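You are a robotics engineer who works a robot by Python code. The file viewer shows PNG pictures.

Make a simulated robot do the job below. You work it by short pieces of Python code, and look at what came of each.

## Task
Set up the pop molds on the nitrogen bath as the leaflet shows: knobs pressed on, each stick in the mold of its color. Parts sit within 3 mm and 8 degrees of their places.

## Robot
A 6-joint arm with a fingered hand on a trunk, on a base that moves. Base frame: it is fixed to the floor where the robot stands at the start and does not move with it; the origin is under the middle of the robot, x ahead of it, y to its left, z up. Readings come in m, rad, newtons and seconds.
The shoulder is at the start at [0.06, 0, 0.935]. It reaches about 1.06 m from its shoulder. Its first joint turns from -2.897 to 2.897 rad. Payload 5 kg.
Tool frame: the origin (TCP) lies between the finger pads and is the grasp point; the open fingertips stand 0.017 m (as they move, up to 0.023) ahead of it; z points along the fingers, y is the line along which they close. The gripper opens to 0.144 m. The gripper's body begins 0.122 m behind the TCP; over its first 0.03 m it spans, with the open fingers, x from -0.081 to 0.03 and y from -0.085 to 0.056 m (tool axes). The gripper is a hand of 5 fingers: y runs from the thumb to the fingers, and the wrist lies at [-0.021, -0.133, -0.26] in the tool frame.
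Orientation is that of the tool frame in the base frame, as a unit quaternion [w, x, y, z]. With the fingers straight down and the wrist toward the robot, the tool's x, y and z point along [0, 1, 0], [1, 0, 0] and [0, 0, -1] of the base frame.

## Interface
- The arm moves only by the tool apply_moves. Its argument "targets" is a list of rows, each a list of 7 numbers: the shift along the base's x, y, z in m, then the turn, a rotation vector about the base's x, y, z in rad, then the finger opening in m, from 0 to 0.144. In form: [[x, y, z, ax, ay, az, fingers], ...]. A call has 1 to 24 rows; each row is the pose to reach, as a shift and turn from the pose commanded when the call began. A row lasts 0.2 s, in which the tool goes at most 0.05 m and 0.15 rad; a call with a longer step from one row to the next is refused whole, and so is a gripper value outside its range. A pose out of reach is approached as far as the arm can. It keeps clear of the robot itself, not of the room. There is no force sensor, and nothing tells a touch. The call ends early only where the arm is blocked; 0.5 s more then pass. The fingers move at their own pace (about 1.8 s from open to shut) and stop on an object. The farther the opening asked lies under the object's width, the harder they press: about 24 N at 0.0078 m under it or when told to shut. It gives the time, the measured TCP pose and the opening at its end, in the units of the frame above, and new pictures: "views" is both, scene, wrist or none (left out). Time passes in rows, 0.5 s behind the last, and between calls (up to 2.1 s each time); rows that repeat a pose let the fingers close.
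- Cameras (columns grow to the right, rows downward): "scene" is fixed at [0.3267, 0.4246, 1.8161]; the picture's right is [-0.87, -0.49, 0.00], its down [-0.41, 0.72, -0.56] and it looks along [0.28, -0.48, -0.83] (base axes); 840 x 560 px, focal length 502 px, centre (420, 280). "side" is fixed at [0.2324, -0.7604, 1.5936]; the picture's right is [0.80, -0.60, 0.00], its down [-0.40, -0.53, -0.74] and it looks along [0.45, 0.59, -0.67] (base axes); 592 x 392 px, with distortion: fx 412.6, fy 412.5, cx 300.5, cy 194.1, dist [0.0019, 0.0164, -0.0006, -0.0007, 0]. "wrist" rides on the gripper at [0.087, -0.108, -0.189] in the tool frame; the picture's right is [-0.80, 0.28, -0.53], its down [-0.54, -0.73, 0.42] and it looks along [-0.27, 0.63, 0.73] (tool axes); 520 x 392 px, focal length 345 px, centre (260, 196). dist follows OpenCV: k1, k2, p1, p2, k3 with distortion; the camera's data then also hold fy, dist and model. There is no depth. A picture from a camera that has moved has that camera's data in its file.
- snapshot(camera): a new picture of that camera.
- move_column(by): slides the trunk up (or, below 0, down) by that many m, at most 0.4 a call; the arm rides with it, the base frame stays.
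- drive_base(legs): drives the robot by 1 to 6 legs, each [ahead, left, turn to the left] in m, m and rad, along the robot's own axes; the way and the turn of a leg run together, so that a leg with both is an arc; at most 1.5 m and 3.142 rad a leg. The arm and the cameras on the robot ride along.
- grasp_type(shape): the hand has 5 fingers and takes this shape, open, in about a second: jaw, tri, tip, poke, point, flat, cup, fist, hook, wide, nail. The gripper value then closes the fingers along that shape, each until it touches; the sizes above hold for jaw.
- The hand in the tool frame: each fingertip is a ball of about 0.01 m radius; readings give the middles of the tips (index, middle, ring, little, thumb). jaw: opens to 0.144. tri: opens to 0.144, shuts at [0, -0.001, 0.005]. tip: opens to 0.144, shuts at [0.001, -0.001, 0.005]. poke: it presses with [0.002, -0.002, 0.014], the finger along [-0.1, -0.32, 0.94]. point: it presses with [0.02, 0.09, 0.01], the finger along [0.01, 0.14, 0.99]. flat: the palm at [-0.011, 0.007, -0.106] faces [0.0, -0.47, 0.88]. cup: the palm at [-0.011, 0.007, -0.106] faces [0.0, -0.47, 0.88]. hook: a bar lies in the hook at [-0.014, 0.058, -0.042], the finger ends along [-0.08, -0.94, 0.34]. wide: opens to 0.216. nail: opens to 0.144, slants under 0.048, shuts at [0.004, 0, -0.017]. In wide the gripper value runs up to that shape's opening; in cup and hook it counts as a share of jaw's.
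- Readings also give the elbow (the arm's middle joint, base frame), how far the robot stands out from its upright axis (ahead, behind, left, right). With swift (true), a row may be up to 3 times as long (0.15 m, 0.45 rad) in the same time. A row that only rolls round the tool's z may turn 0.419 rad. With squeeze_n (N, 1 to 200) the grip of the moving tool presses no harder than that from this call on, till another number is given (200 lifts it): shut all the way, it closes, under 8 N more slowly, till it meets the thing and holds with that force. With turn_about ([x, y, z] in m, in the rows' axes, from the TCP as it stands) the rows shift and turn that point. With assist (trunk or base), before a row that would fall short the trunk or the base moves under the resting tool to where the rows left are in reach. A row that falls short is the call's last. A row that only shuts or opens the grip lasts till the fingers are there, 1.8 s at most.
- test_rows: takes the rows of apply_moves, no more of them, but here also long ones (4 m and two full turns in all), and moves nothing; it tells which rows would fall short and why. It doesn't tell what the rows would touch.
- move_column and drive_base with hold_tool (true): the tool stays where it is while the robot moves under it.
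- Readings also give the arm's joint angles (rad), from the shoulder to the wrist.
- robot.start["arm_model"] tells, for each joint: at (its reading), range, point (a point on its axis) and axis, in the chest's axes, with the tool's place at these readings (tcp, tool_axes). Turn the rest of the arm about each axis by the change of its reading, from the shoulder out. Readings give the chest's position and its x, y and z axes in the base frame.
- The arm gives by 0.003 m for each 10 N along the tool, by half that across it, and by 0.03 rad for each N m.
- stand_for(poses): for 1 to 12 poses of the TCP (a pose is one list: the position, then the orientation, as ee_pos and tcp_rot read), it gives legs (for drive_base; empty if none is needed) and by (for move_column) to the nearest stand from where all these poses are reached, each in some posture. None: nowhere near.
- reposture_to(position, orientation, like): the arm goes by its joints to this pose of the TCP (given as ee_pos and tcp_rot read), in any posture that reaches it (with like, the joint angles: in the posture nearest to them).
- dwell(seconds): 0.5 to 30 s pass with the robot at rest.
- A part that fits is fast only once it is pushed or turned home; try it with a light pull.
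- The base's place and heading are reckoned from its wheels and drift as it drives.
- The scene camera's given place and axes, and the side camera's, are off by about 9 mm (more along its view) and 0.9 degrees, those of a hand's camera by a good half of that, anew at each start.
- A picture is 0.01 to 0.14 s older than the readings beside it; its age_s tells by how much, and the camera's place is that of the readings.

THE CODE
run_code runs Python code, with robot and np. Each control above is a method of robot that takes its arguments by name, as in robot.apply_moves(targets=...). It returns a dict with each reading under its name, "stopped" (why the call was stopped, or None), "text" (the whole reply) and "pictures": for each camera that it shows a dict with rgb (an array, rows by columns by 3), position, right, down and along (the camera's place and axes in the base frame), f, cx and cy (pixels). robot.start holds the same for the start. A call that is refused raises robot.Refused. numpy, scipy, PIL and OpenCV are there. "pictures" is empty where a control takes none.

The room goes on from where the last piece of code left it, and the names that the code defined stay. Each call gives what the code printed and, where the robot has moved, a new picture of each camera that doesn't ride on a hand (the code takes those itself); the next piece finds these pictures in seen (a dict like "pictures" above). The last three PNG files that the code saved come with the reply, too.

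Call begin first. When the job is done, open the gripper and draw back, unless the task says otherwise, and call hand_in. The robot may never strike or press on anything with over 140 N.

Request:
begin()

```text
The code runs in /workdir/runs/start0.
time: 0.0
ee_pos: [0.3092, -0.3931, 1.0991]
tcp_rot: [0.0, 0.708, 0.707, 0.0]
gripper_width: 0.1437
shape: jaw
fingertips: [[0.0089, 0.0807, 0.0052], [-0.0166, 0.0817, 0.0059], [-0.0394, 0.0837, -0.0003], [-0.0602, 0.0804, -0.0263], [0.0, -0.0829, 0.0025]]
joint angles: [1.297, -0.042, 0.0, 1.539, 0.073, 1.768, -1.854]
elbow: [0.0662, -0.024, 1.2892]
trunk travel left (down, up): [-0.344, 0.246]
robot x, y, heading: [0.0046, 0.0016, -0.004]
stands out: [0.418, 0.319, 0.319, 0.482]
chest position: [-0.0008, -0.0007, 0.935]
chest axes: [[1.0, 0.0, 0.0], [0.0, 1.0, 0.0006], [0.0, -0.0006, 1.0]]
at 0 s; pictures: scene, side
```

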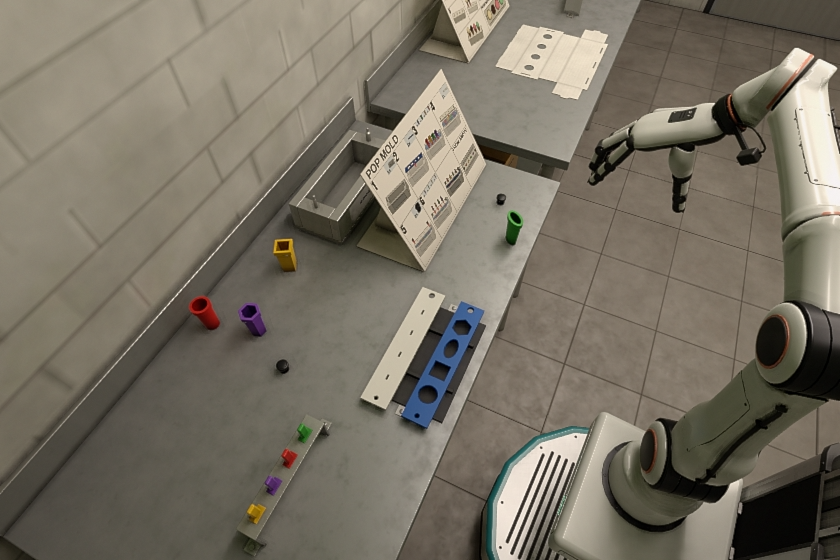

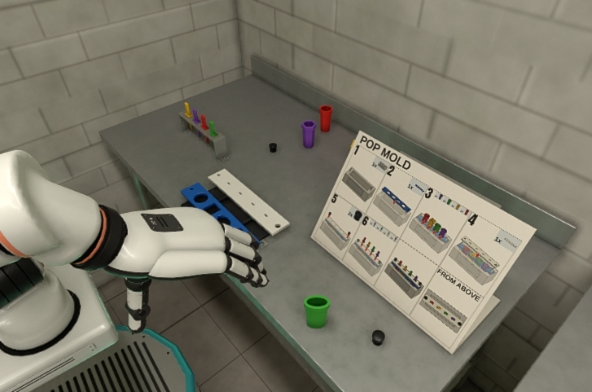

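```python
import cv2, json
from PIL import Image
print(robot.start.keys())
print(robot.start['text'])
print(robot.start['arm_model'])
for k,v in robot.start['pictures'].items():
    print(k,{a:b for a,b in v.items() if a!='rgb'})
def crop(pic,x0,y0,x1,y1,s,name):
    im=Image.fromarray(pic['rgb'] if isinstance(pic,dict) else pic).crop((x0,y0,x1,y1))
    im=im.resize((int((x1-x0)*s),int((y1-y0)*s)),Image.BICUBIC); im.save(name)
P=robot.start['pictures']
crop(P['side'],300,120,550,360,4,'a.png')
crop(P['scene'],270,60,540,290,4,'b.png')
r=robot.snapshot(camera='wrist')
Image.fromarray(r['pictures']['wrist']['rgb']).save('c.png')
print({a:b for a,b in r['pictures']['wrist'].items() if a!='rgb'})
```

```text
dict_keys(['stopped', 'text', 'time', 'ee_pos', 'tcp_rot', 'gripper_width', 'shape', 'fingertips', 'joint angles', 'elbow', 'trunk travel left (down, up)', 'robot x, y, heading', 'stands out', 'chest position', 'chest axes', 'pictures', 'arm_model'])
time: 0.0
ee_pos: [0.3092, -0.3931, 1.0991]
tcp_rot: [0.0, 0.708, 0.707, 0.0]
gripper_width: 0.1437
shape: jaw
fingertips: [[0.0089, 0.0807, 0.0052], [-0.0166, 0.0817, 0.0059], [-0.0394, 0.0837, -0.0003], [-0.0602, 0.0804, -0.0263], [0.0, -0.0829, 0.0025]]
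joint angles: [1.297, -0.042, 0.0, 1.539, 0.073, 1.768, -1.854]
elbow: [0.0662, -0.024, 1.2892]
trunk travel left (down, up): [-0.344, 0.246]
robot x, y, heading: [0.0046, 0.0016, -0.004]
stands out: [0.418, 0.319, 0.319, 0.482]
chest position: [-0.0008, -0.0007, 0.935]
chest axes: [[1.0, 0.0, 0.0], [0.0, 1.0, 0.0006], [0.0, -0.0006, 1.0]]
{'at': [1.29678, -0.04241, 0.0, 1.53868, 0.07383, 1.76854, -1.85389], 'range': [[-2.86234, 2.86234], [-1.46608, 2.05949], [0.0, 0.0], [0.03491, 2.56563], [-2.86234, 2.86234], [-2.86234, 2.86234], [-3.00197, 3.00197]], 'point': [[0.06, 0.0004, -0.1714], [0.06, 0.0005, 0.0002], [0.0588, 0.0049, 0.1063], [0.0665, -0.0225, 0.3553], [0.1011, -0.1457, 0.4042], [0.1764, -0.4135, 0.4252], [0.2185, -0.4135, 0.3693]], 'axis': [[0.0, -0.0006, -1.0], [0.9627, 0.2706, -0.0001], [0.0, 0.0, 0.0], [0.9627, 0.2706, -0.0001], [0.2698, -0.96, 0.0751], [0.965, -0.2419, 0.1011], [0.6019, -0.0004, -0.7986]], 'slides': [False, False, False, False, False, False, False], 'tcp': [0.3098, -0.3924, 0.165], 'tool_axes': [[0.0001, 1.0, -0.0005], [1.0, -0.0001, 0.0001], [0.0001, -0.0005, -1.0]]}
scene {'position': array([0.3267, 0.4246, 1.8161]), 'right': array([-0.8696, -0.4937,  0.    ]), 'down': array([-0.4099,  0.722 , -0.5575]), 'along': array([ 0.2752, -0.4848, -0.8302]), 'f': 502.5, 'cx': 420.0, 'cy': 280.0, 'age_s': 0.091}
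wrist {'position': array([ 0.2027, -0.3063,  1.2882]), 'right': array([ 0.285 , -0.7966,  0.5331]), 'down': array([-0.7258, -0.5426, -0.4228]), 'along': array([ 0.6261, -0.2665, -0.7329]), 'f': 344.8, 'cx': 260.0, 'cy': 196.0, 'age_s': 0.102}
side {'position': array([ 0.2324, -0.7604,  1.5936]), 'right': array([ 0.7975, -0.6033,  0.    ]), 'down': array([-0.403 , -0.5327, -0.7442]), 'along': array([ 0.449 ,  0.5935, -0.6679]), 'f': 412.6, 'cx': 300.5, 'cy': 194.1, 'fy': 412.5, 'dist': array([ 0.0019,  0.0164, -0.0006, -0.0007,  0.    ]), 'model': 'radial', 'age_s': 0.106}
{'position': array([ 0.2027, -0.3063,  1.2882]), 'right': array([ 0.285 , -0.7966,  0.5331]), 'down': array([-0.7258, -0.5426, -0.4228]), 'along': array([ 0.6261, -0.2665, -0.7329]), 'f': 344.8, 'cx': 260.0, 'cy': 196.0, 'age_s': 0.102}
at 0 s; pictures: a.png, b.png, c.png
```

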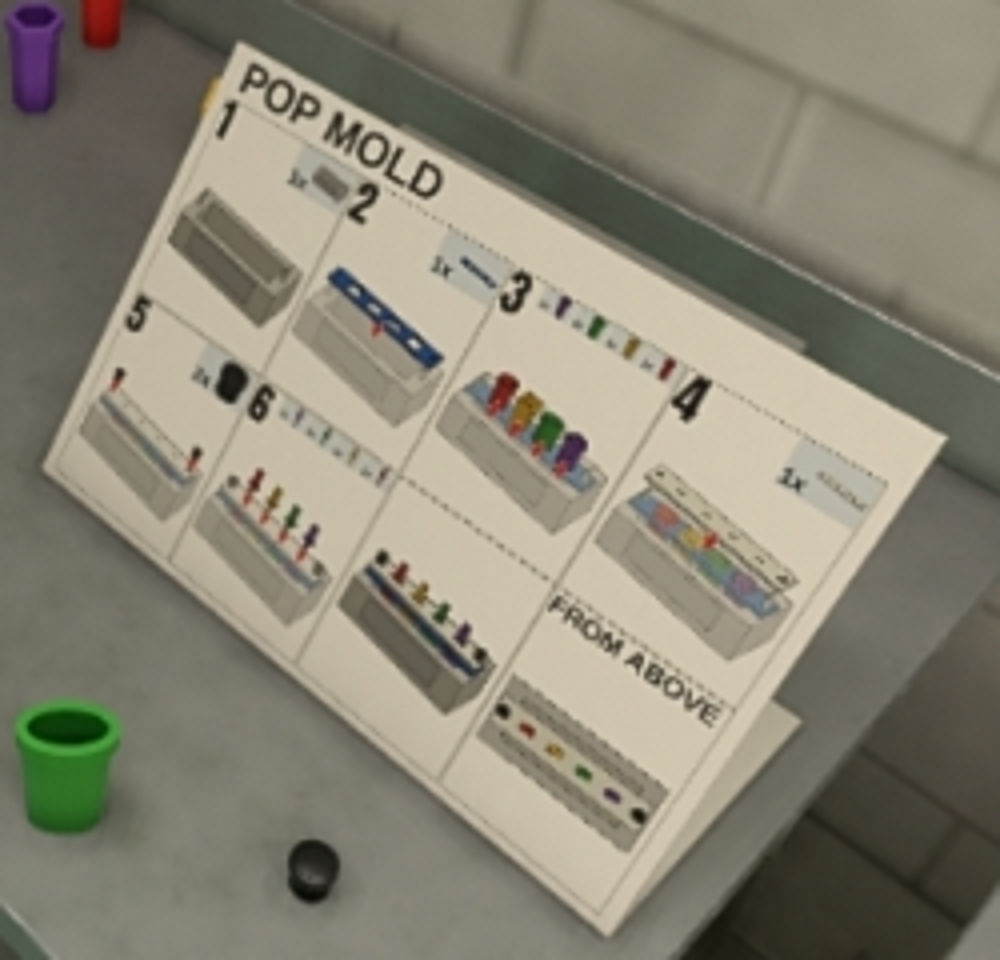

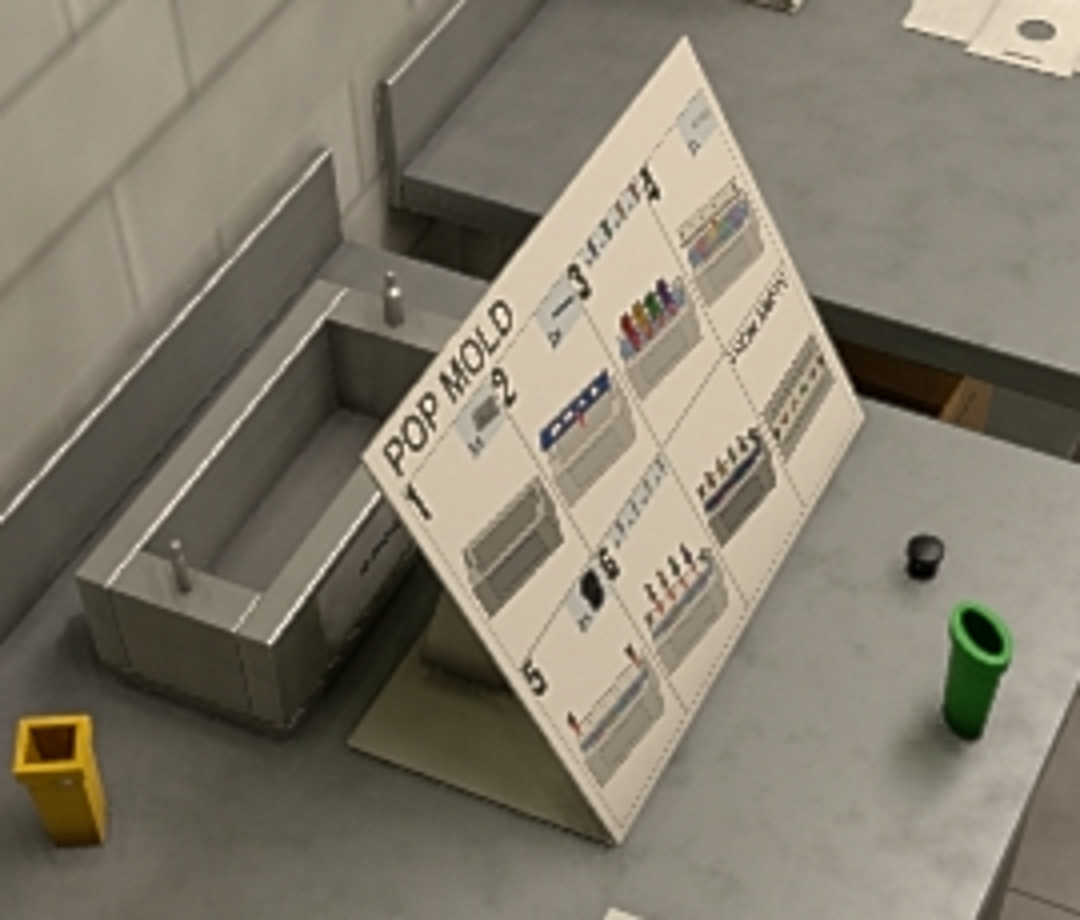

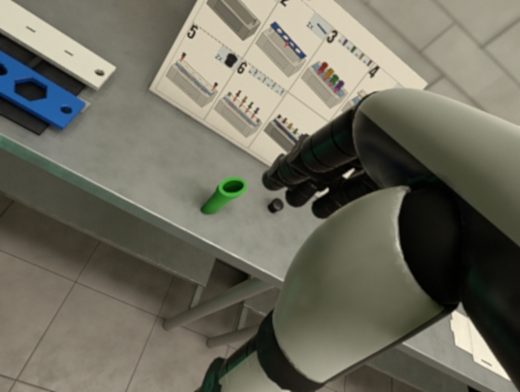

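```python
crop(P['scene'],340,270,510,440,6,'a.png')
crop(P['scene'],170,220,350,560,3,'b.png')
crop(P['side'],160,90,350,260,6,'c.png')
```

```text
at 0 s; pictures: a.png, b.png, c.png
```

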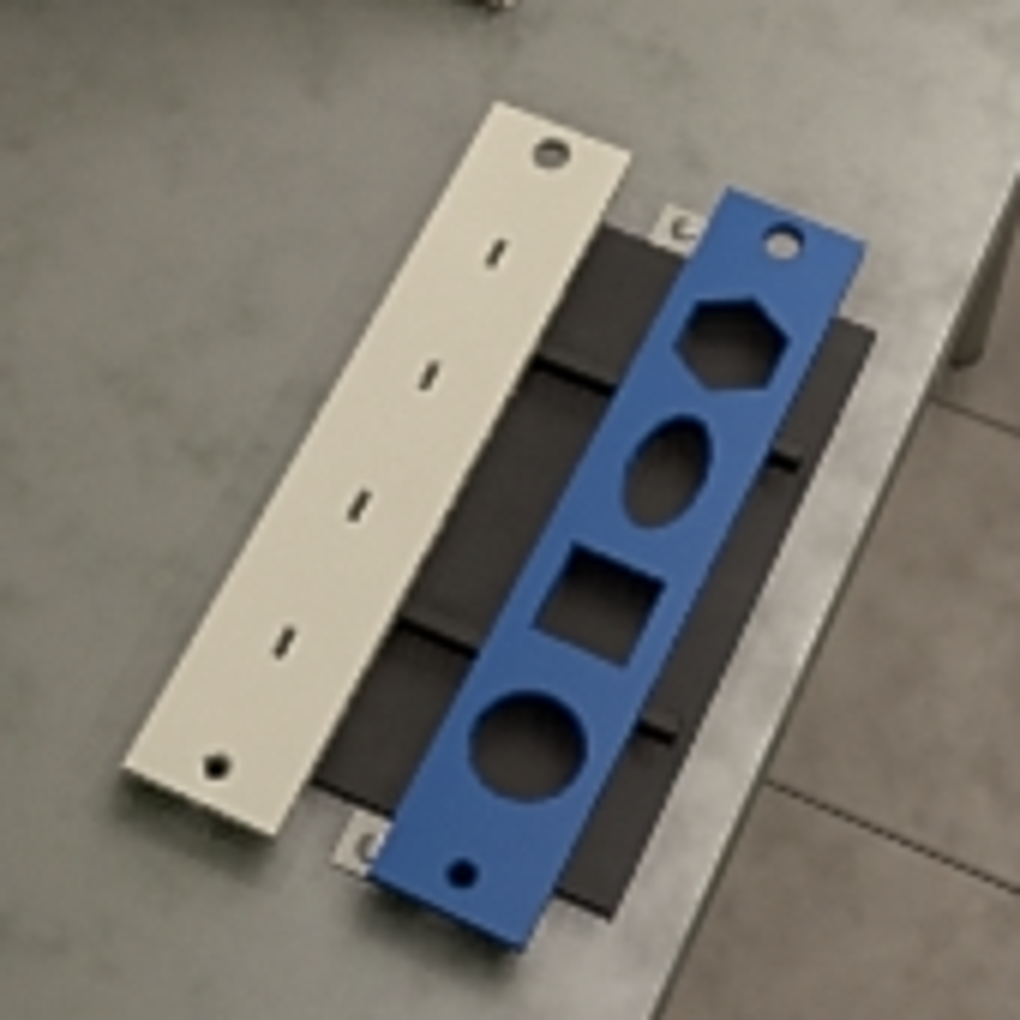

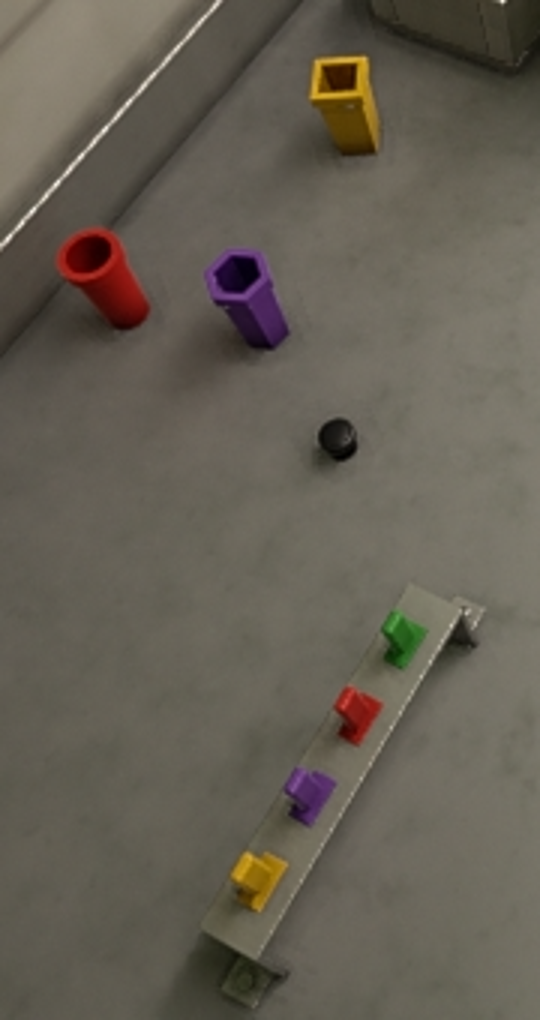

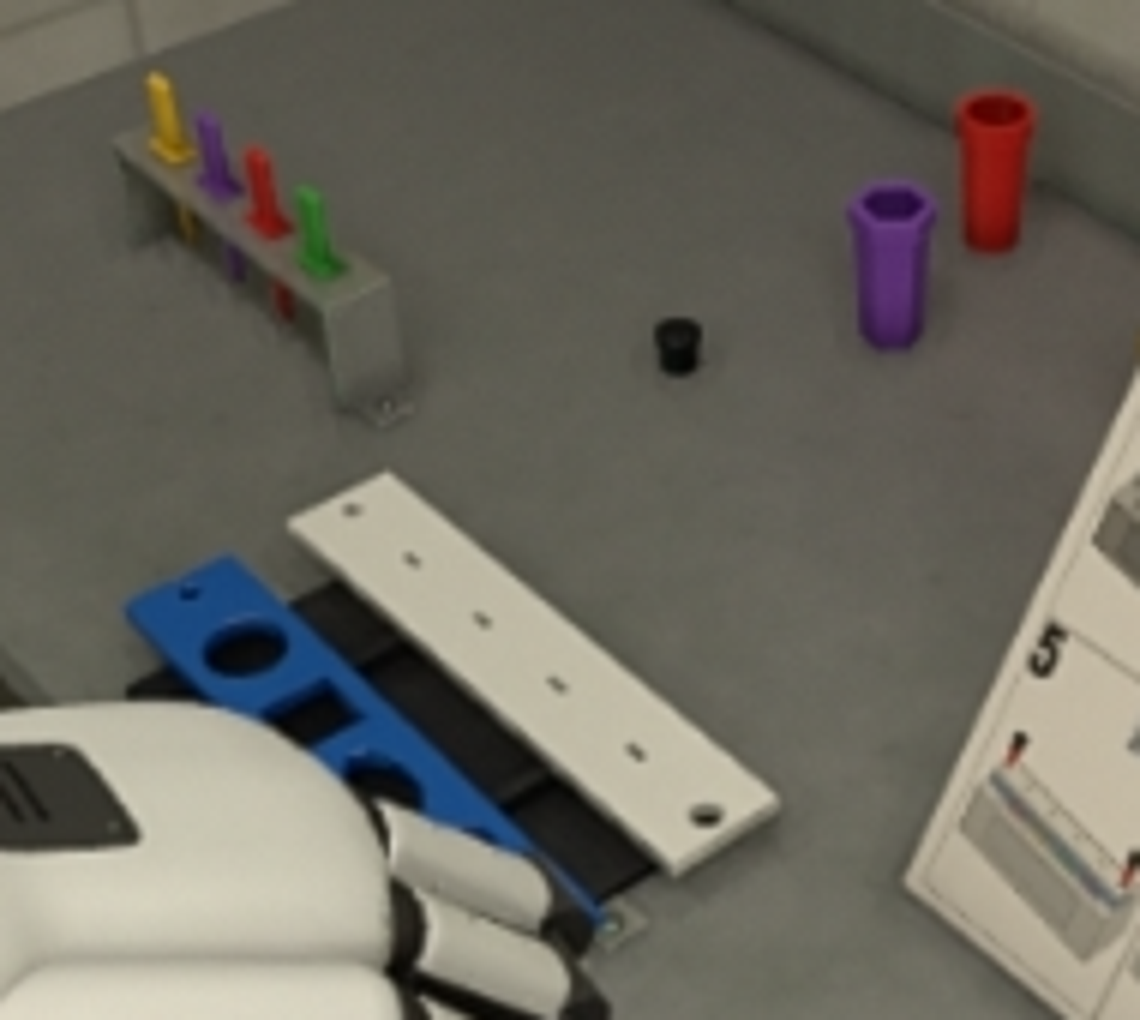

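```python
from scipy.spatial.transform import Rotation as Rot
np.set_printoptions(precision=4,suppress=True,linewidth=160)
def ray(pic,u,v):
    fx=pic['f']; fy=pic.get('fy',fx)
    if pic.get('dist') is not None:
        K=np.array([[fx,0,pic['cx']],[0,fy,pic['cy']],[0,0,1]])
        x,y=cv2.undistortPoints(np.array([[[u,v]]],float),K,np.array(pic['dist'])).ravel()
    else:
        x=(u-pic['cx'])/fx; y=(v-pic['cy'])/fy
    d=x*np.array(pic['right'])+y*np.array(pic['down'])+np.array(pic['along'])
    return np.array(pic['position']),d/np.linalg.norm(d)
def onz(pic,u,v,z):
    o,d=ray(pic,u,v); return o+d*(z-o[2])/d[2]
def proj(pic,p):
    p=np.atleast_2d(np.array(p,float))
    q=p-np.array(pic['position'])
    x=q@pic['right']; y=q@pic['down']; z=q@pic['along']
    x=x/z;y=y/z
    fx=pic['f']; fy=pic.get('fy',fx)
    if pic.get('dist') is not None:
        k1,k2,p1,p2,k3=pic['dist']; r2=x*x+y*y; c=1+k1*r2+k2*r2**2+k3*r2**3
        x,y=x*c+2*p1*x*y+p2*(r2+2*x*x), y*c+p1*(r2+2*y*y)+2*p2*x*y
    return np.squeeze(np.stack([pic['cx']+fx*x,pic['cy']+fy*y],1))
def tri(obs):
    A=np.zeros((3,3));b=np.zeros(3);rs=[]
    for pic,u,v in obs:
        o,d=ray(pic,u,v);M=np.eye(3)-np.outer(d,d);A+=M;b+=M@o;rs.append((o,M))
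    p=np.linalg.solve(A,b)
    return p,[round(float(np.linalg.norm(M@(p-o))),4) for o,M in rs]
S,D=P['scene'],P['side']
pts={'white_c1':((340+495/6,270+101/6),(160+779/6,90+799/6)),
'white_c2':((340+631/6,270+152/6),(160+676/6,90+868/6)),
'white_c3':((340+122/6,270+768/6),(160+388/6,90+471/6)),
'white_c4':((340+273/6,270+835/6),(160+287/6,90+522/6)),
'white_h1':((340+551/6,270+153/6),(160+706/6,90+815/6)),
'white_h2':((340+216/6,270+767/6),(160+352/6,90+510/6)),
'blue_h2':((340+462/6,270+874/6),(160+189/6,90+593/6)),
'knob1':((170+338/3,220+436/3),(160+678/6,90+331/6)),
'red_top':((170+91/3,220+254/3),(160+996/6,90+108/6)),
'purple_top':((170+237/3,220+274/3),(160+892/6,90+203/6)),
'green_top':((270+980/4,60+633/4),(300+68/4,120+728/4)),
'knob2':((270+925/4,60+549/4),(300+313/4,120+860/4)),
'leaf_tl':((270+362/4,60+458/4),(300+238/4,120+42/4)),
'leaf_tr':((270+686/4,60+36/4),(300+947/4,120+438/4)),
'leaf_bl':((270+619/4,60+843/4),(300+42/4,120+467/4)),
'leaf_br':((270+866/4,60+420/4),(300+608/4,120+937/4)),
'stick_g':((170+396/3,220+622/3),(160+308/6,90+190/6)),
'stick_y':((170+244/3,220+863/3),(160+157/6,90+76/6)),
}
for k,(a,b) in pts.items():
    print(k,*tri([(S,*a),(D,*b)]))
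```

```text
white_c1 [ 0.6521 -0.1471  0.819 ] [0.0093, 0.0093]
white_c2 [ 0.5943 -0.1527  0.8183] [0.0093, 0.0093]
white_c3 [0.6296 0.156  0.819 ] [0.0098, 0.0098]
white_c4 [0.5711 0.1509 0.8191] [0.0092, 0.0092]
white_h1 [ 0.621  -0.1363  0.8196] [0.0094, 0.0094]
white_h2 [0.601  0.14   0.8189] [0.0092, 0.0092]
blue_h2 [0.5087 0.1313 0.8197] [0.0095, 0.0095]
knob1 [0.8184 0.1752 0.8123] [0.0098, 0.0098]
red_top [1.0325 0.1659 0.8779] [0.0089, 0.0089]
purple_top [0.9286 0.1265 0.8764] [0.0079, 0.0079]
green_top [ 0.5349 -0.4027  0.8758] [0.0092, 0.0092]
knob2 [ 0.6113 -0.5084  0.8141] [0.0103, 0.0103]
leaf_tl [ 0.8273 -0.1938  1.0587] [0.0065, 0.0065]
leaf_tr [ 0.8566 -0.6123  1.0589] [0.0078, 0.0078]
leaf_bl [ 0.6769 -0.2028  0.7991] [0.0094, 0.0094]
leaf_br [ 0.7071 -0.6215  0.7963] [0.0114, 0.0114]
stick_g [0.665  0.2789 0.9078] [0.0095, 0.0095]
stick_y [0.6546 0.4301 0.9096] [0.0082, 0.0082]
at 0 s; pictures: none, as the robot has not moved
```

```python
zt=0.797
for n,(u,v) in {'bath_bot_near':(270+283/4,60+732/4),'bath_bot_far':(270+100/4,60+668/4),'leaf_back':(270+348/4,60+743/4),'yellow_bot':(170+360/3,220+140/3),'tab_corner_r':(560,182),'tab_edge':(400,556),'tab_back_r':(355,121),'tab_back_l':(8,552),'tab2_corner':(568,163),'tab2_back':(371,104)}.items():
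    print(n,onz(S,u,v,zt))
for z in (0.86,0.88,0.90):
    print(z)
    for n,(u,v) in {'top_near':(270+270/4,60+645/4),'top_far':(270+78/4,60+577/4),'top_far_r':(270+320/4,60+281/4),'pin1':(270+184/4,60+588/4),'pin2':(270+396/4,60+322/4)}.items():
        print('  ',n,onz(S,u,v,z))
print(onz(D,101,132,zt),onz(D,250,76,zt))
```

```text
bath_bot_near [ 0.8982 -0.1696  0.797 ]
bath_bot_far [ 1.0332 -0.1542  0.797 ]
leaf_back [ 0.8569 -0.1827  0.797 ]
yellow_bot [ 0.9654 -0.0456  0.797 ]
tab_corner_r [ 0.4861 -0.6534  0.797 ]
tab_edge [0.4026 0.3631 0.797 ]
tab_back_r [ 1.1332 -0.5876  0.797 ]
tab_back_l [1.0166 0.7044 0.797 ]
tab2_corner [ 0.4933 -0.737   0.797 ]
tab2_back [ 1.1349 -0.6821  0.797 ]
0.86
   top_near [ 0.909  -0.1855  0.86  ]
   top_far [ 1.0479 -0.1718  0.86  ]
   top_far_r [ 1.0732 -0.4842  0.86  ]
   pin1 [ 0.9836 -0.1975  0.86  ]
   pin2 [ 1.0023 -0.4745  0.86  ]
0.88
   top_near [ 0.8968 -0.1727  0.88  ]
   top_far [ 1.0328 -0.1593  0.88  ]
   top_far_r [ 1.0576 -0.4652  0.88  ]
   pin1 [ 0.9698 -0.1845  0.88  ]
   pin2 [ 0.9881 -0.4556  0.88  ]
0.9
   top_near [ 0.8846 -0.16    0.9   ]
   top_far [ 1.0177 -0.1468  0.9   ]
   top_far_r [ 1.042  -0.4462  0.9   ]
   pin1 [ 0.9561 -0.1715  0.9   ]
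   pin2 [ 0.974  -0.4368  0.9   ]
[0.4113 0.6206 0.797 ] [1.0495 0.6743 0.797 ]
at 0 s; pictures: none, as the robot has not moved
```

```python
import time, pickle
AM=robot.start['arm_model']
R0=np.array([[0,1,0],[1,0,0],[0,0,-1]],float)
def q2R(q): return Rot.from_quat([q[1],q[2],q[3],q[0]]).as_matrix()
def R2q(R):
    q=Rot.from_matrix(R).as_quat(); return [float(q[3]),float(q[0]),float(q[1]),float(q[2])]
def Rz(d): return Rot.from_euler('z',d,degrees=True).as_matrix()
def Ry(d): return Rot.from_euler('y',d,degrees=True).as_matrix()
def Rx(d): return Rot.from_euler('x',d,degrees=True).as_matrix()
def fk(q,chest=None):
    R=np.eye(3);t=np.zeros(3);pts=[]
    for i in range(7):
        a=np.array(AM['axis'][i]);p=np.array(AM['point'][i])
        pts.append(R@p+t)
        if np.linalg.norm(a)<0.5: continue
        Ri=Rot.from_rotvec(a/np.linalg.norm(a)*(q[i]-AM['at'][i])).as_matrix()
        t=t+R@(p-Ri@p);R=R@Ri
    tcp=R@np.array(AM['tcp'])+t; Rt=R@np.array(AM['tool_axes']).T
    return tcp,Rt,np.array(pts)
from scipy.optimize import least_squares
lo=np.array([r[0] for r in AM['range']]);hi=np.array([r[1] for r in AM['range']])
idx=[0,1,3,4,5,6]
def ik(p,R,chest,q0,head=0):
    Rc=Rz(np.degrees(head)); pl=Rc.T@(np.array(p)-chest); Rl=Rc.T@R
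    def f(x):
        q=np.zeros(7);q[idx]=x;t,Rt,_=fk(q)
        return np.r_[t-pl,0.3*Rot.from_matrix(Rt@Rl.T).as_rotvec()]
    s=least_squares(f,np.clip(np.array(q0)[idx],lo[idx]+1e-4,hi[idx]-1e-4),bounds=(lo[idx],hi[idx]))
    q=np.zeros(7);q[idx]=s.x
    return q,np.linalg.norm(s.fun),fk(q)[2]@Rc.T+chest
q0=np.array(robot.start['joint angles'])
for ch in ([0.0,0,1.15],[0.1,-0.15,1.15],[0.15,-0.15,1.15],[0.2,-0.15,1.15],[0.2,-0.15,1.05]):
    print(ch)
    for n,p,yw in [('pin2',[0.988,-0.456,0.93],4),('pin2hi',[0.988,-0.456,1.12],4),('pin1',[0.97,-0.185,0.92],4),('red',[1.03,0.166,0.86],15),('stick',[0.655,0.43,0.89],4),('blue',[0.52,0,0.82],4),('green',[0.535,-0.40,0.86],4)]:
        q,e,pts=ik(p,Rz(yw)@R0,np.array(ch),[0.3,0.5,0,1.2,0,0.5,0])
        print('  ',n,np.round(q,2),round(e,4),'elbow',pts[3])
```

```text
[0.0, 0, 1.15]
   pin2 [ 0.54  1.45  0.    0.21  0.24  0.83 -1.01] 0.125 elbow [ 0.3659 -0.1814  1.1532]
   pin2hi [ 0.54  1.24  0.    0.21  0.14  1.   -0.96] 0.1412 elbow [ 0.3582 -0.1782  1.2265]
   pin1 [ 0.27  1.43  0.    0.21  0.    0.97 -0.7 ] 0.0301 elbow [ 0.403  -0.0938  1.16  ]
   red [-0.13  1.52  0.    0.21 -0.09  0.74 -0.37] 0.0668 elbow [0.4121 0.0478 1.1286]
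   stick [-0.71  0.75  0.    1.51 -1.01  0.57  1.19] 0.0 elbow [0.2649 0.1771 1.3815]
   blue [ 0.09  0.4   0.    2.45 -0.18 -0.41  0.24] 0.0 elbow [ 0.2322 -0.0155  1.4613]
   green [ 0.9   0.67  0.    1.75  0.89  0.7  -2.03] 0.0 elbow [ 0.2165 -0.1957  1.4026]
[0.1, -0.15, 1.15]
   pin2 [ 0.45  1.41  0.    0.21  0.06  1.13 -0.95] 0.0049 elbow [ 0.48   -0.3042  1.1681]
   pin2hi [ 0.45  1.17  0.    0.21 -0.05  1.34 -0.93] 0.0281 elbow [ 0.4675 -0.2979  1.2507]
   pin1 [ 0.1   0.9   0.    1.16  0.1   0.52 -0.48] 0.0 elbow [ 0.4601 -0.1786  1.3394]
   red [-0.34  1.51  0.    0.21 -0.3   0.87 -0.12] 0.0179 elbow [ 0.4957 -0.0323  1.1341]
   stick [-0.99  0.87  0.    1.29 -1.03  0.84  1.25] 0.0 elbow [0.3236 0.0977 1.3472]
   blue [-0.49  0.34  0.    2.57  0.81 -0.46 -0.19] 0.0241 elbow [ 0.296  -0.0775  1.4711]
   green [ 0.86  0.34  0.    2.34  1.36  0.58 -2.47] 0.0 elbow [ 0.2615 -0.2665  1.4706]
[0.15, -0.15, 1.15]
   pin2 [ 0.48  1.07  0.    0.84  0.27  0.85 -1.06] 0.0 elbow [ 0.5013 -0.3013  1.2872]
   pin2hi [ 0.48  1.05  0.    0.4  -0.03  1.35 -0.99] 0.0 elbow [ 0.4995 -0.3004  1.2921]
   pin1 [ 0.1   0.76  0.    1.42  0.21  0.4  -0.54] 0.0 elbow [ 0.4801 -0.1777  1.3802]
   red [-0.36  1.23  0.    0.7  -0.28  0.65  0.  ] 0.0 elbow [ 0.5347 -0.028   1.2306]
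   stick [-1.05  0.8   0.    1.42 -1.08  0.84  1.37] 0.0 elbow [0.3497 0.0954 1.3674]
   blue [-0.61  0.33  0.    2.57  1.15 -0.45 -0.42] 0.0564 elbow [ 0.3351 -0.062   1.4717]
   green [ 0.97  0.29  0.    2.43  1.32  0.64 -2.56] 0.0 elbow [ 0.2881 -0.2627  1.4785]
[0.2, -0.15, 1.15]
   pin2 [ 0.51  0.9   0.    1.14  0.41  0.73 -1.18] 0.0 elbow [ 0.5222 -0.2975  1.34  ]
   pin2hi [ 0.51  0.76  0.    0.9   0.11  1.13 -1.04] 0.0 elbow [ 0.4977 -0.2837  1.3786]
   pin1 [ 0.11  0.63  0.    1.63  0.36  0.31 -0.65] 0.0 elbow [ 0.4998 -0.1767  1.4118]
   red [-0.38  1.04  0.    1.07 -0.3   0.46  0.15] 0.0 elbow [ 0.561  -0.0281  1.2963]
   stick [-1.12  0.75  0.    1.52 -1.12  0.86  1.47] 0.0 elbow [0.3763 0.0931 1.3832]
   blue [-0.8   0.34  0.    2.57 -1.87  0.52  2.29] 0.0847 elbow [ 0.3691 -0.0378  1.47  ]
   green [ 1.1   0.24  0.    2.51  1.24  0.69 -2.64] 0.0 elbow [ 0.3158 -0.2586  1.4843]
[0.2, -0.15, 1.05]
   pin2 [ 0.51  0.8   0.    1.06  0.25  0.91 -1.09] 0.0 elbow [ 0.5043 -0.2874  1.2692]
   pin2hi [ 0.51  0.86  0.    0.49 -0.07  1.49 -1.03] 0.0 elbow [ 0.5156 -0.2939  1.2514]
   pin1 [ 0.11  0.5   0.    1.57  0.13  0.52 -0.51] 0.0 elbow [ 0.462  -0.1724  1.3423]
   red [-0.38  0.9   0.    1.05 -0.3   0.63  0.05] 0.0 elbow [ 0.5403 -0.0365  1.2381]
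   stick [-1.12  0.6   0.    1.48 -1.03  1.    1.24] 0.0 elbow [0.3608 0.0607 1.3192]
   blue [-0.76 -0.1   0.    2.57 -1.03  0.62  1.27] 0.0858 elbow [ 0.2625 -0.147   1.4061]
   green [ 1.1  -0.06  0.    2.49  0.8   0.82 -2.18] 0.0 elbow [ 0.2684 -0.1657  1.4056]
at 0 s; pictures: none, as the robot has not moved
```

```python
class St: pass
G=St(); G.p=np.array(robot.start['ee_pos']); G.R=R0.copy(); G.g=0.144; G.last=robot.start
LOG=[]
def info(r):
    Rm=q2R(r['tcp_rot'])
    print('t',r['time'],'pos',np.array(r['ee_pos']),'dp(mm)',np.round((np.array(r['ee_pos'])-G.p)*1000,1),'dR(deg)',np.round(np.degrees(Rot.from_matrix(Rm@G.R.T).as_rotvec()),2),'w',r['gripper_width'],'q',r['joint angles'],'STOP:' if r['stopped'] else '',r['stopped'] or '')
def mkrows(wps,step=0.03,astep=0.1):
    rows=[];p,R,g=G.p.copy(),G.R.copy(),G.g
    for (p1,R1,g1) in wps:
        p1=p if p1 is None else np.array(p1,float); R1=R if R1 is None else R1; g1=g if g1 is None else g1
        rv=Rot.from_matrix(R1@R.T).as_rotvec()
        n=max(1,int(np.ceil(max(np.linalg.norm(p1-p)/step,np.linalg.norm(rv)/astep)-1e-9)))
        for i in range(1,n+1):
            s=i/n; rows.append((p+(p1-p)*s,Rot.from_rotvec(rv*s).as_matrix()@R,g1))
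        p,R,g=p1,R1,g1
    return rows
def rel(rows): return [[*map(float,p-G.p),*map(float,Rot.from_matrix(R@G.R.T).as_rotvec()),float(g)] for p,R,g in rows]
def run(rows,quiet=False,**kw):
    while rows:
        ch,rows=rows[:24],rows[24:]
        r=robot.apply_moves(targets=rel(ch),**kw); G.last=r
        G.p,G.R,G.g=ch[-1][0].copy(),ch[-1][1].copy(),ch[-1][2]
        if r['stopped'] or np.linalg.norm(np.array(r['ee_pos'])-G.p)>0.015:
            info(r);print(r['text']); G.p=np.array(r['ee_pos']);G.R=q2R(r['tcp_rot']); raise RuntimeError('stopped')
    if not quiet: info(r)
    return r
def go(p=None,R=None,g=None,step=0.03,astep=0.1,**kw): return run(mkrows([(p,R,g)],step,astep),**kw)
def test(wps):
    r=robot.test_rows(targets=rel(wps)); print(r['text']); return r
def snap(cam='wrist',name=None,tag=None,s=2):
    r=robot.snapshot(camera=cam); pic=dict(r['pictures'][cam]); pic['cam']=cam; pic['tag']=tag
    pic['cp']=G.p.copy();pic['cR']=G.R.copy()
    for k in ('ee_pos','tcp_rot','gripper_width','fingertips','joint angles','chest position'):
        pic[k]=r.get(k,G.last.get(k))
    LOG.append(pic); pic['id']=len(LOG)-1
    if name:
        h,w=pic['rgb'].shape[:2]; crop(pic,0,0,w,h,s,name)
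    return pic
w0=snap()
print(robot.snapshot(camera='wrist')['text'])
r=robot.grasp_type(shape='fist'); G.last=r; print(r['text'])
w1=snap(name='a.png')
```

```text
taken
time: 1.6
ee_pos: [0.3087, -0.3928, 1.0994]
tcp_rot: [0.001, 0.708, 0.707, -0.001]
gripper_width: 0.0001
shape: fist
fingertips: [[0.0085, -0.0097, -0.0785], [-0.0142, -0.0107, -0.0742], [-0.0349, -0.0138, -0.0859], [-0.0528, -0.0149, -0.087], [0.0289, 0.0316, -0.0296]]
joint angles: [1.297, -0.045, 0.0, 1.541, 0.073, 1.768, -1.854]
elbow: [0.0671, -0.0219, 1.2905]
trunk travel left (down, up): [-0.344, 0.246]
robot x, y, heading: [0.0046, 0.0016, -0.004]
stands out: [0.37, 0.319, 0.319, 0.481]
chest position: [-0.0009, -0.0007, 0.935]
chest axes: [[1.0, 0.0, 0.0001], [0.0, 1.0, 0.0006], [-0.0001, -0.0006, 1.0]]
at 2 s; pictures: scene, side, a.png
```

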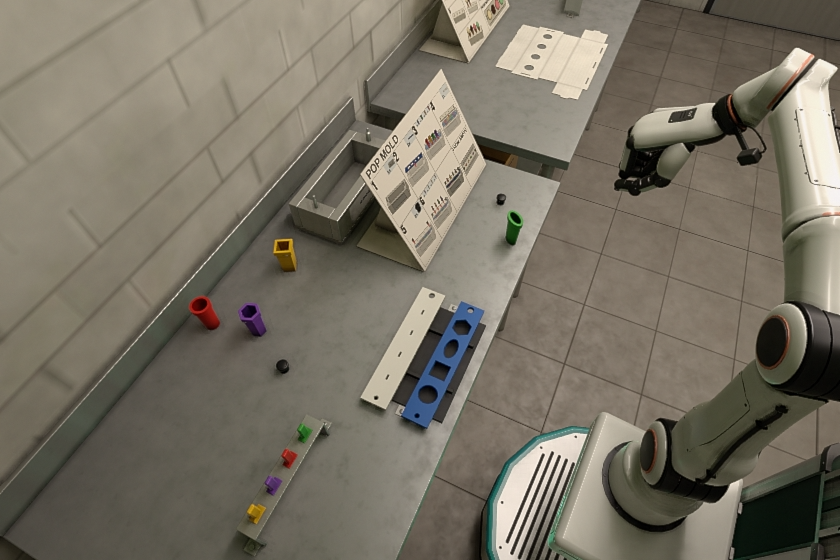

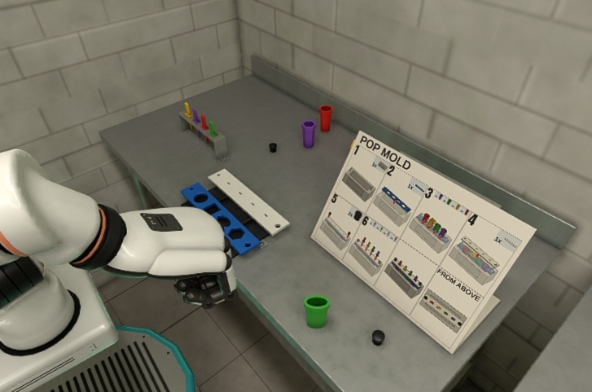

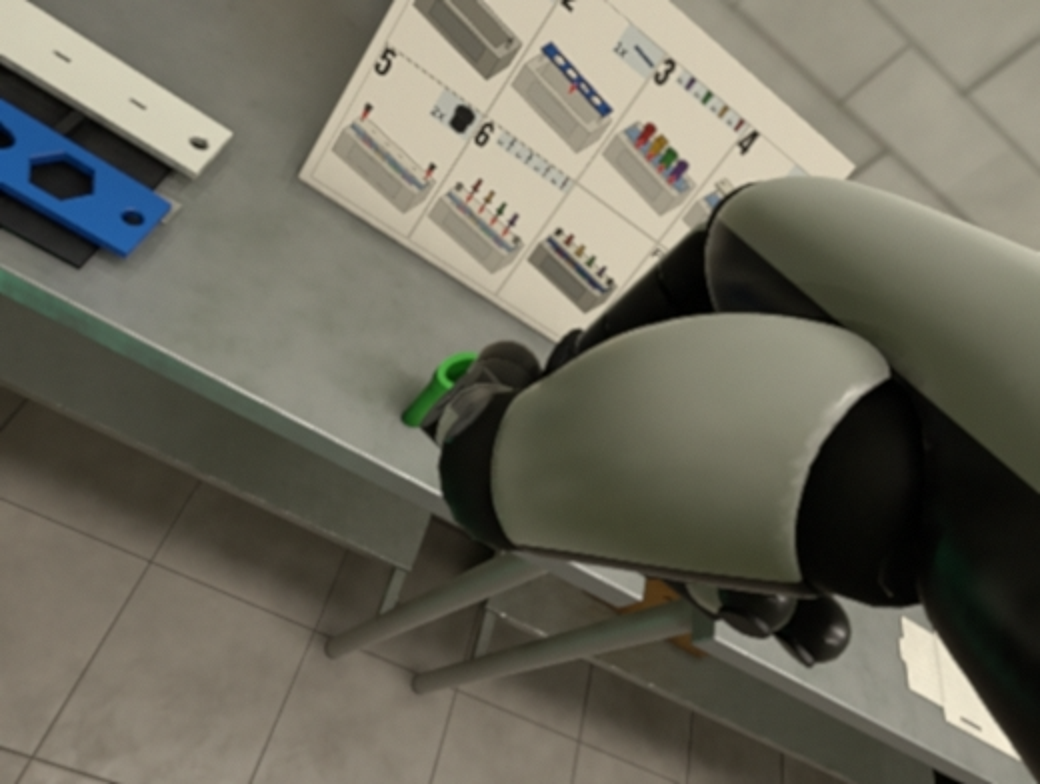

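```python
r=robot.grasp_type(shape='jaw'); G.last=r; G.g=0.144
go([0.50,-0.40,1.06],Ry(-15)@R0)
w=snap(name='a.png')
go([0.56,-0.55,1.02],Ry(-15)@R0)
w=snap(name='b.png')
go([0.58,-0.38,1.02],Ry(-15)@R0)
w=snap(name='c.png')
```

```text
t 4.7 pos [ 0.5034 -0.3984  1.0585] dp(mm) [ 3.4  1.6 -1.5] dR(deg) [0.06 0.29 0.17] w 0.1376 q [1.04, 0.105, 0.0, 1.578, 0.515, 1.285, -1.674]  
t 8.2 pos [ 0.5631 -0.5501  1.0194] dp(mm) [ 3.1 -0.1 -0.6] dR(deg) [ 0.14 -0.11  0.18] w 0.1376 q [1.079, 0.616, 0.0, 0.96, 0.449, 1.401, -1.656]  
t 11.3 pos [ 0.5811 -0.3805  1.0214] dp(mm) [ 1.1 -0.5  1.4] dR(deg) [0.14 0.05 0.18] w 0.1376 q [0.892, 0.188, 0.0, 1.564, 0.578, 1.087, -1.564]
at 12 s; pictures: scene, side, a.png, b.png, c.png
```

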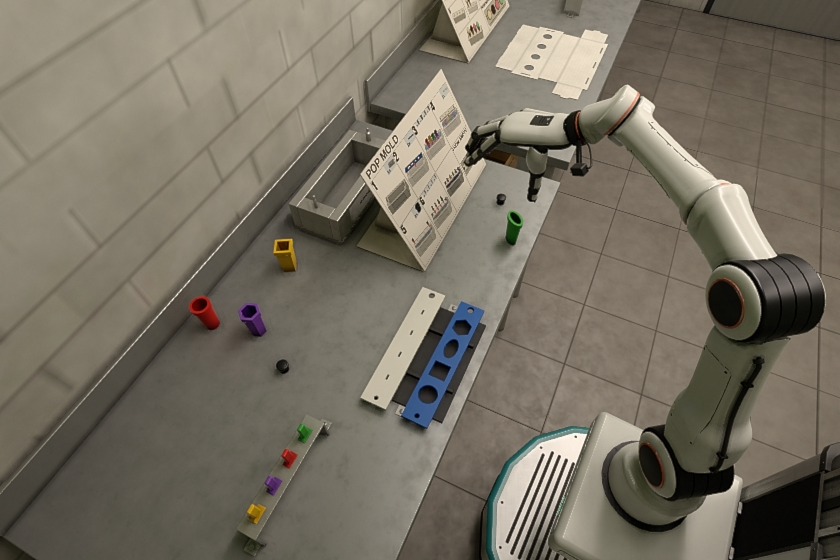

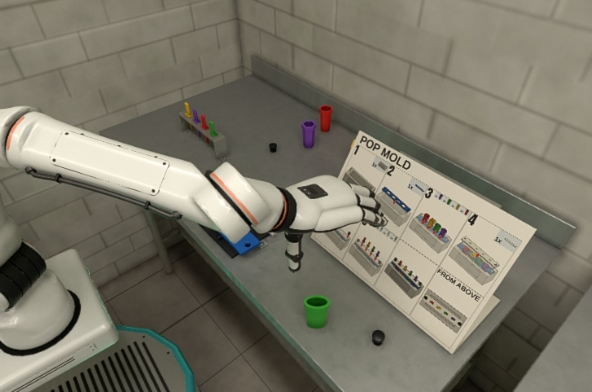

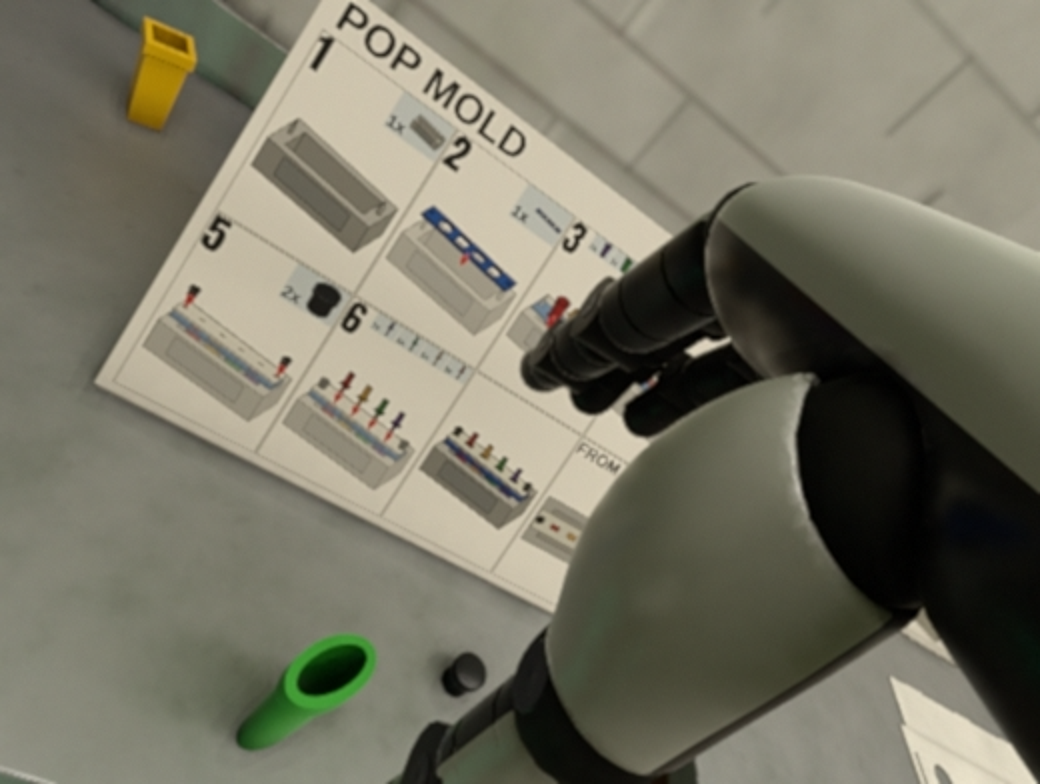

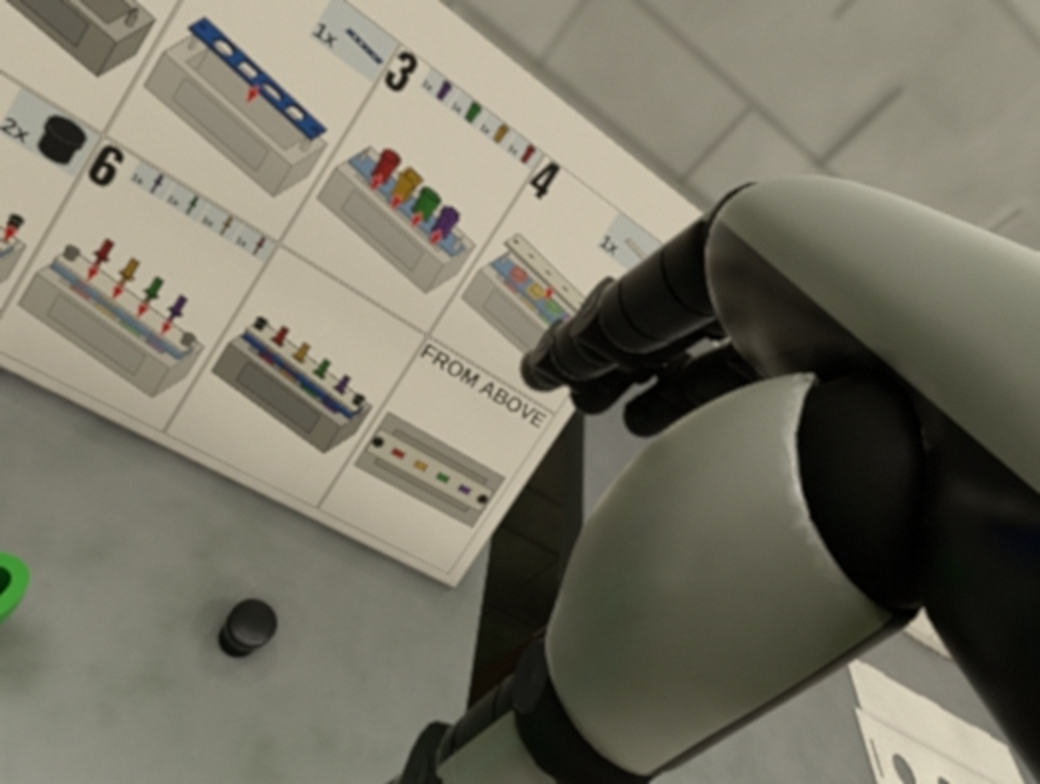

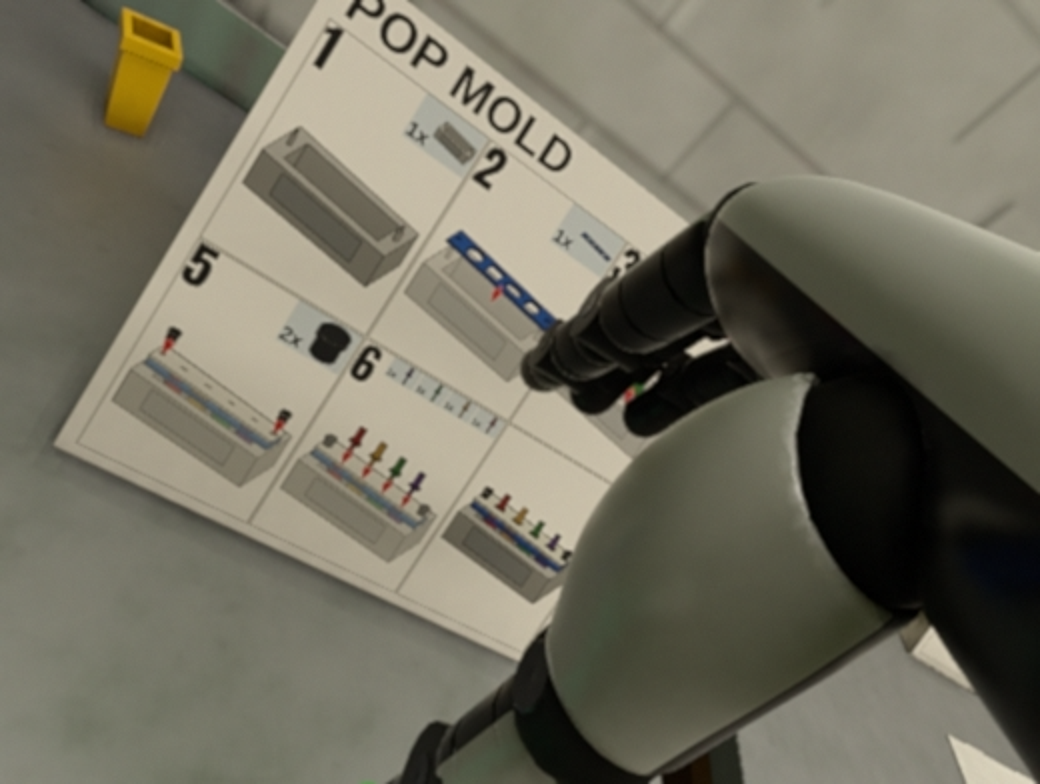

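```python
r=robot.dwell(seconds=1.0); info(r); G.last=r
print('leg',onz(w1,167,324,0),'leg2',onz(w1,209,342,0))
for z in (0.15,0.2,0.25,0.3):
    print(z,onz(w1,0,195,z),onz(w1,205,285,z),onz(w1,215,257,z))
print('edge',onz(w1,0,134,zt),onz(w1,220,247,zt))
yaw=4
cases=[('pin2',[0.988,-0.456,0.92],4),('pin2hi',[0.988,-0.456,1.0],4),('midhi',[0.98,-0.32,1.05],4),('pin1',[0.97,-0.185,0.92],4),('red',[1.03,0.166,0.86],30),('purple',[0.93,0.126,0.86],15),('stick',[0.655,0.43,0.89],4),('blue',[0.52,0,0.82],4),('green',[0.535,-0.40,0.86],4)]
for ch in ([0.16,-0.22,0.95],[0.16,-0.22,1.05],[0.16,-0.05,1.0],[0.16,-0.35,1.0]):
    print(ch)
    for n,p,yw in cases:
        q,e,pts=ik(p,Rz(yw)@R0,np.array(ch),[0.3,0.5,0,1.2,0,0.8,0])
        print('  ',n,np.round(q,2),round(e,4),'elbow',pts[3])
```

```text
t 15.2 pos [ 0.581  -0.3806  1.0217] dp(mm) [ 1.  -0.6  1.7] dR(deg) [ 0.14 -0.11  0.18] w 0.1376 q [0.892, 0.188, 0.0, 1.562, 0.578, 1.089, -1.564]  
leg [ 0.551  -0.6255  0.    ] leg2 [ 0.5618 -0.8025  0.    ]
0.15 [0.6175 0.0272 0.15  ] [ 0.6852 -0.6532  0.15  ] [ 0.8    -0.6457  0.15  ]
0.2 [0.5992 0.0125 0.2   ] [ 0.6639 -0.6379  0.2   ] [ 0.7736 -0.6307  0.2   ]
0.25 [ 0.5809 -0.0021  0.25  ] [ 0.6426 -0.6227  0.25  ] [ 0.7473 -0.6158  0.25  ]
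0.3 [ 0.5626 -0.0167  0.3   ] [ 0.6213 -0.6074  0.3   ] [ 0.721  -0.6009  0.3   ]
edge [ 0.4527 -0.1076  0.797 ] [ 0.4797 -0.4534  0.797 ]
[0.16, -0.22, 0.95]
   pin2 [ 0.4   0.79  0.    0.86  0.05  1.09 -0.89] 0.0 elbow [ 0.4765 -0.327   1.1723]
   pin2hi [ 0.4   0.85  0.    0.55 -0.09  1.37 -0.89] 0.0 elbow [ 0.4894 -0.3324  1.1536]
   midhi [ 0.21  0.64  0.    0.79 -0.18  1.29 -0.67] 0.0 elbow [ 0.4568 -0.2688  1.2113]
   pin1 [-0.01  0.52  0.    1.28 -0.15  0.81 -0.31] 0.0 elbow [ 0.4303 -0.218   1.2373]
   red [-0.4   1.24  0.    0.21 -0.25  1.2  -0.47] 0.0124 elbow [ 0.5398 -0.0831  1.0263]
   purple [-0.46  0.67  0.    1.2  -0.39  0.75  0.12] 0.0 elbow [ 0.4448 -0.1081  1.2027]
   stick [-1.12  0.79  0.    0.93 -0.99  1.35  0.85] 0.0 elbow [0.3423 0.0301 1.1725]
   blue [-0.84 -0.37  0.    2.57 -0.98  0.73  1.17] 0.0089 elbow [ 0.1595 -0.2872  1.2943]
   green [ 0.86 -0.38  0.    2.48  0.52  0.9  -1.65] 0.0 elbow [ 0.1582 -0.1482  1.2934]
[0.16, -0.22, 1.05]
   pin2 [ 0.4   0.82  0.    1.04  0.2   0.85 -0.93] 0.0 elbow [ 0.4839 -0.3301  1.2618]
   pin2hi [ 0.4   0.79  0.    0.91  0.08  1.04 -0.89] 0.0 elbow [ 0.4766 -0.327   1.2722]
   midhi [ 0.21  0.59  0.    1.1  -0.03  0.97 -0.63] 0.0 elbow [ 0.4452 -0.2663  1.3218]
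   pin1 [-0.01  0.6   0.    1.42 -0.06  0.56 -0.27] 0.0 elbow [ 0.4511 -0.2179  1.3209]
   red [-0.4   1.37  0.    0.21 -0.2   1.08 -0.44] 0.0012 elbow [ 0.5461 -0.0805  1.0825]
   purple [-0.46  0.77  0.    1.29 -0.4   0.53  0.26] 0.0 elbow [ 0.4653 -0.0979  1.2776]
   stick [-1.12  0.85  0.    1.08 -0.99  1.15  1.05] 0.0 elbow [0.348  0.0417 1.2552]
   blue [-0.85 -0.03  0.    2.57 -1.33  0.55  1.69] 0.0305 elbow [ 0.2387 -0.1981  1.405 ]
   green [ 0.85 -0.14  0.    2.57  0.89  0.68 -1.98] 0.0064 elbow [ 0.213  -0.2113  1.4059]
[0.16, -0.05, 1.0]
   pin2 [ 0.6   1.23  0.    0.21  0.03  1.37 -1.11] 0.0177 elbow [ 0.506  -0.2456  1.0804]
   pin2hi [ 0.6   1.14  0.    0.21 -0.01  1.43 -1.1 ] 0.0333 elbow [ 0.4983 -0.2404  1.1133]
   midhi [ 0.45  0.91  0.    0.44 -0.09  1.45 -0.96] 0.0 elbow [ 0.4943 -0.1808  1.1851]
   pin1 [ 0.26  0.62  0.    1.26  0.12  0.78 -0.73] 0.0 elbow [ 0.4491 -0.1109  1.2656]
   red [-0.18  0.94  0.    0.86  0.08  0.86 -0.73] 0.0 elbow [0.5237 0.0068 1.177 ]
   purple [-0.2   0.55  0.    1.51 -0.04  0.5  -0.25] 0.0 elbow [ 0.4347 -0.0053  1.2805]
   stick [-0.98  0.37  0.    1.71 -0.98  0.91  1.14] 0.0 elbow [0.3121 0.0869 1.3158]
   blue [-0.11 -0.32  0.    2.57 -0.19  0.51 -0.05] 0.0785 elbow [ 0.145  -0.0578  1.348 ]
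   green [ 1.12  0.11  0.    2.14  0.6   0.97 -2.03] 0.0 elbow [ 0.2543 -0.1206  1.3472]
[0.16, -0.35, 1.0]
   pin2 [ 0.21  0.65  0.    1.2   0.07  0.79 -0.65] 0.0 elbow [ 0.4607 -0.4012  1.2573]
   pin2hi [ 0.21  0.63  0.    1.05 -0.04  1.   -0.64] 0.0 elbow [ 0.4536 -0.3997  1.264 ]
   midhi [ 0.    0.55  0.    1.05 -0.23  1.05 -0.37] 0.0 elbow [ 0.4373 -0.3497  1.2821]
   pin1 [-0.21  0.6   0.    1.29 -0.33  0.72  0.05] 0.0 elbow [ 0.4456 -0.3005  1.2711]
   red [-0.55  1.33  0.    0.21 -0.29  0.99 -0.22] 0.0496 elbow [ 0.5211 -0.1653  1.0461]
   purple [-0.62  0.96  0.    0.82 -0.54  0.89  0.29] 0.0 elbow [ 0.4741 -0.1673  1.1701]
   stick [-1.18  1.28  0.    0.21 -1.04  1.53  0.72] 0.0388 elbow [ 0.3521 -0.0251  1.0636]
   blue [-1.09  0.03  0.    2.35 -1.21  0.75  1.63] 0.0 elbow [ 0.2439 -0.3041  1.3524]
   green [ 0.41 -0.41  0.    2.57  0.36  0.67 -1.06] 0.0457 elbow [ 0.1226 -0.3072  1.3399]
at 16 s; pictures: scene, side
```

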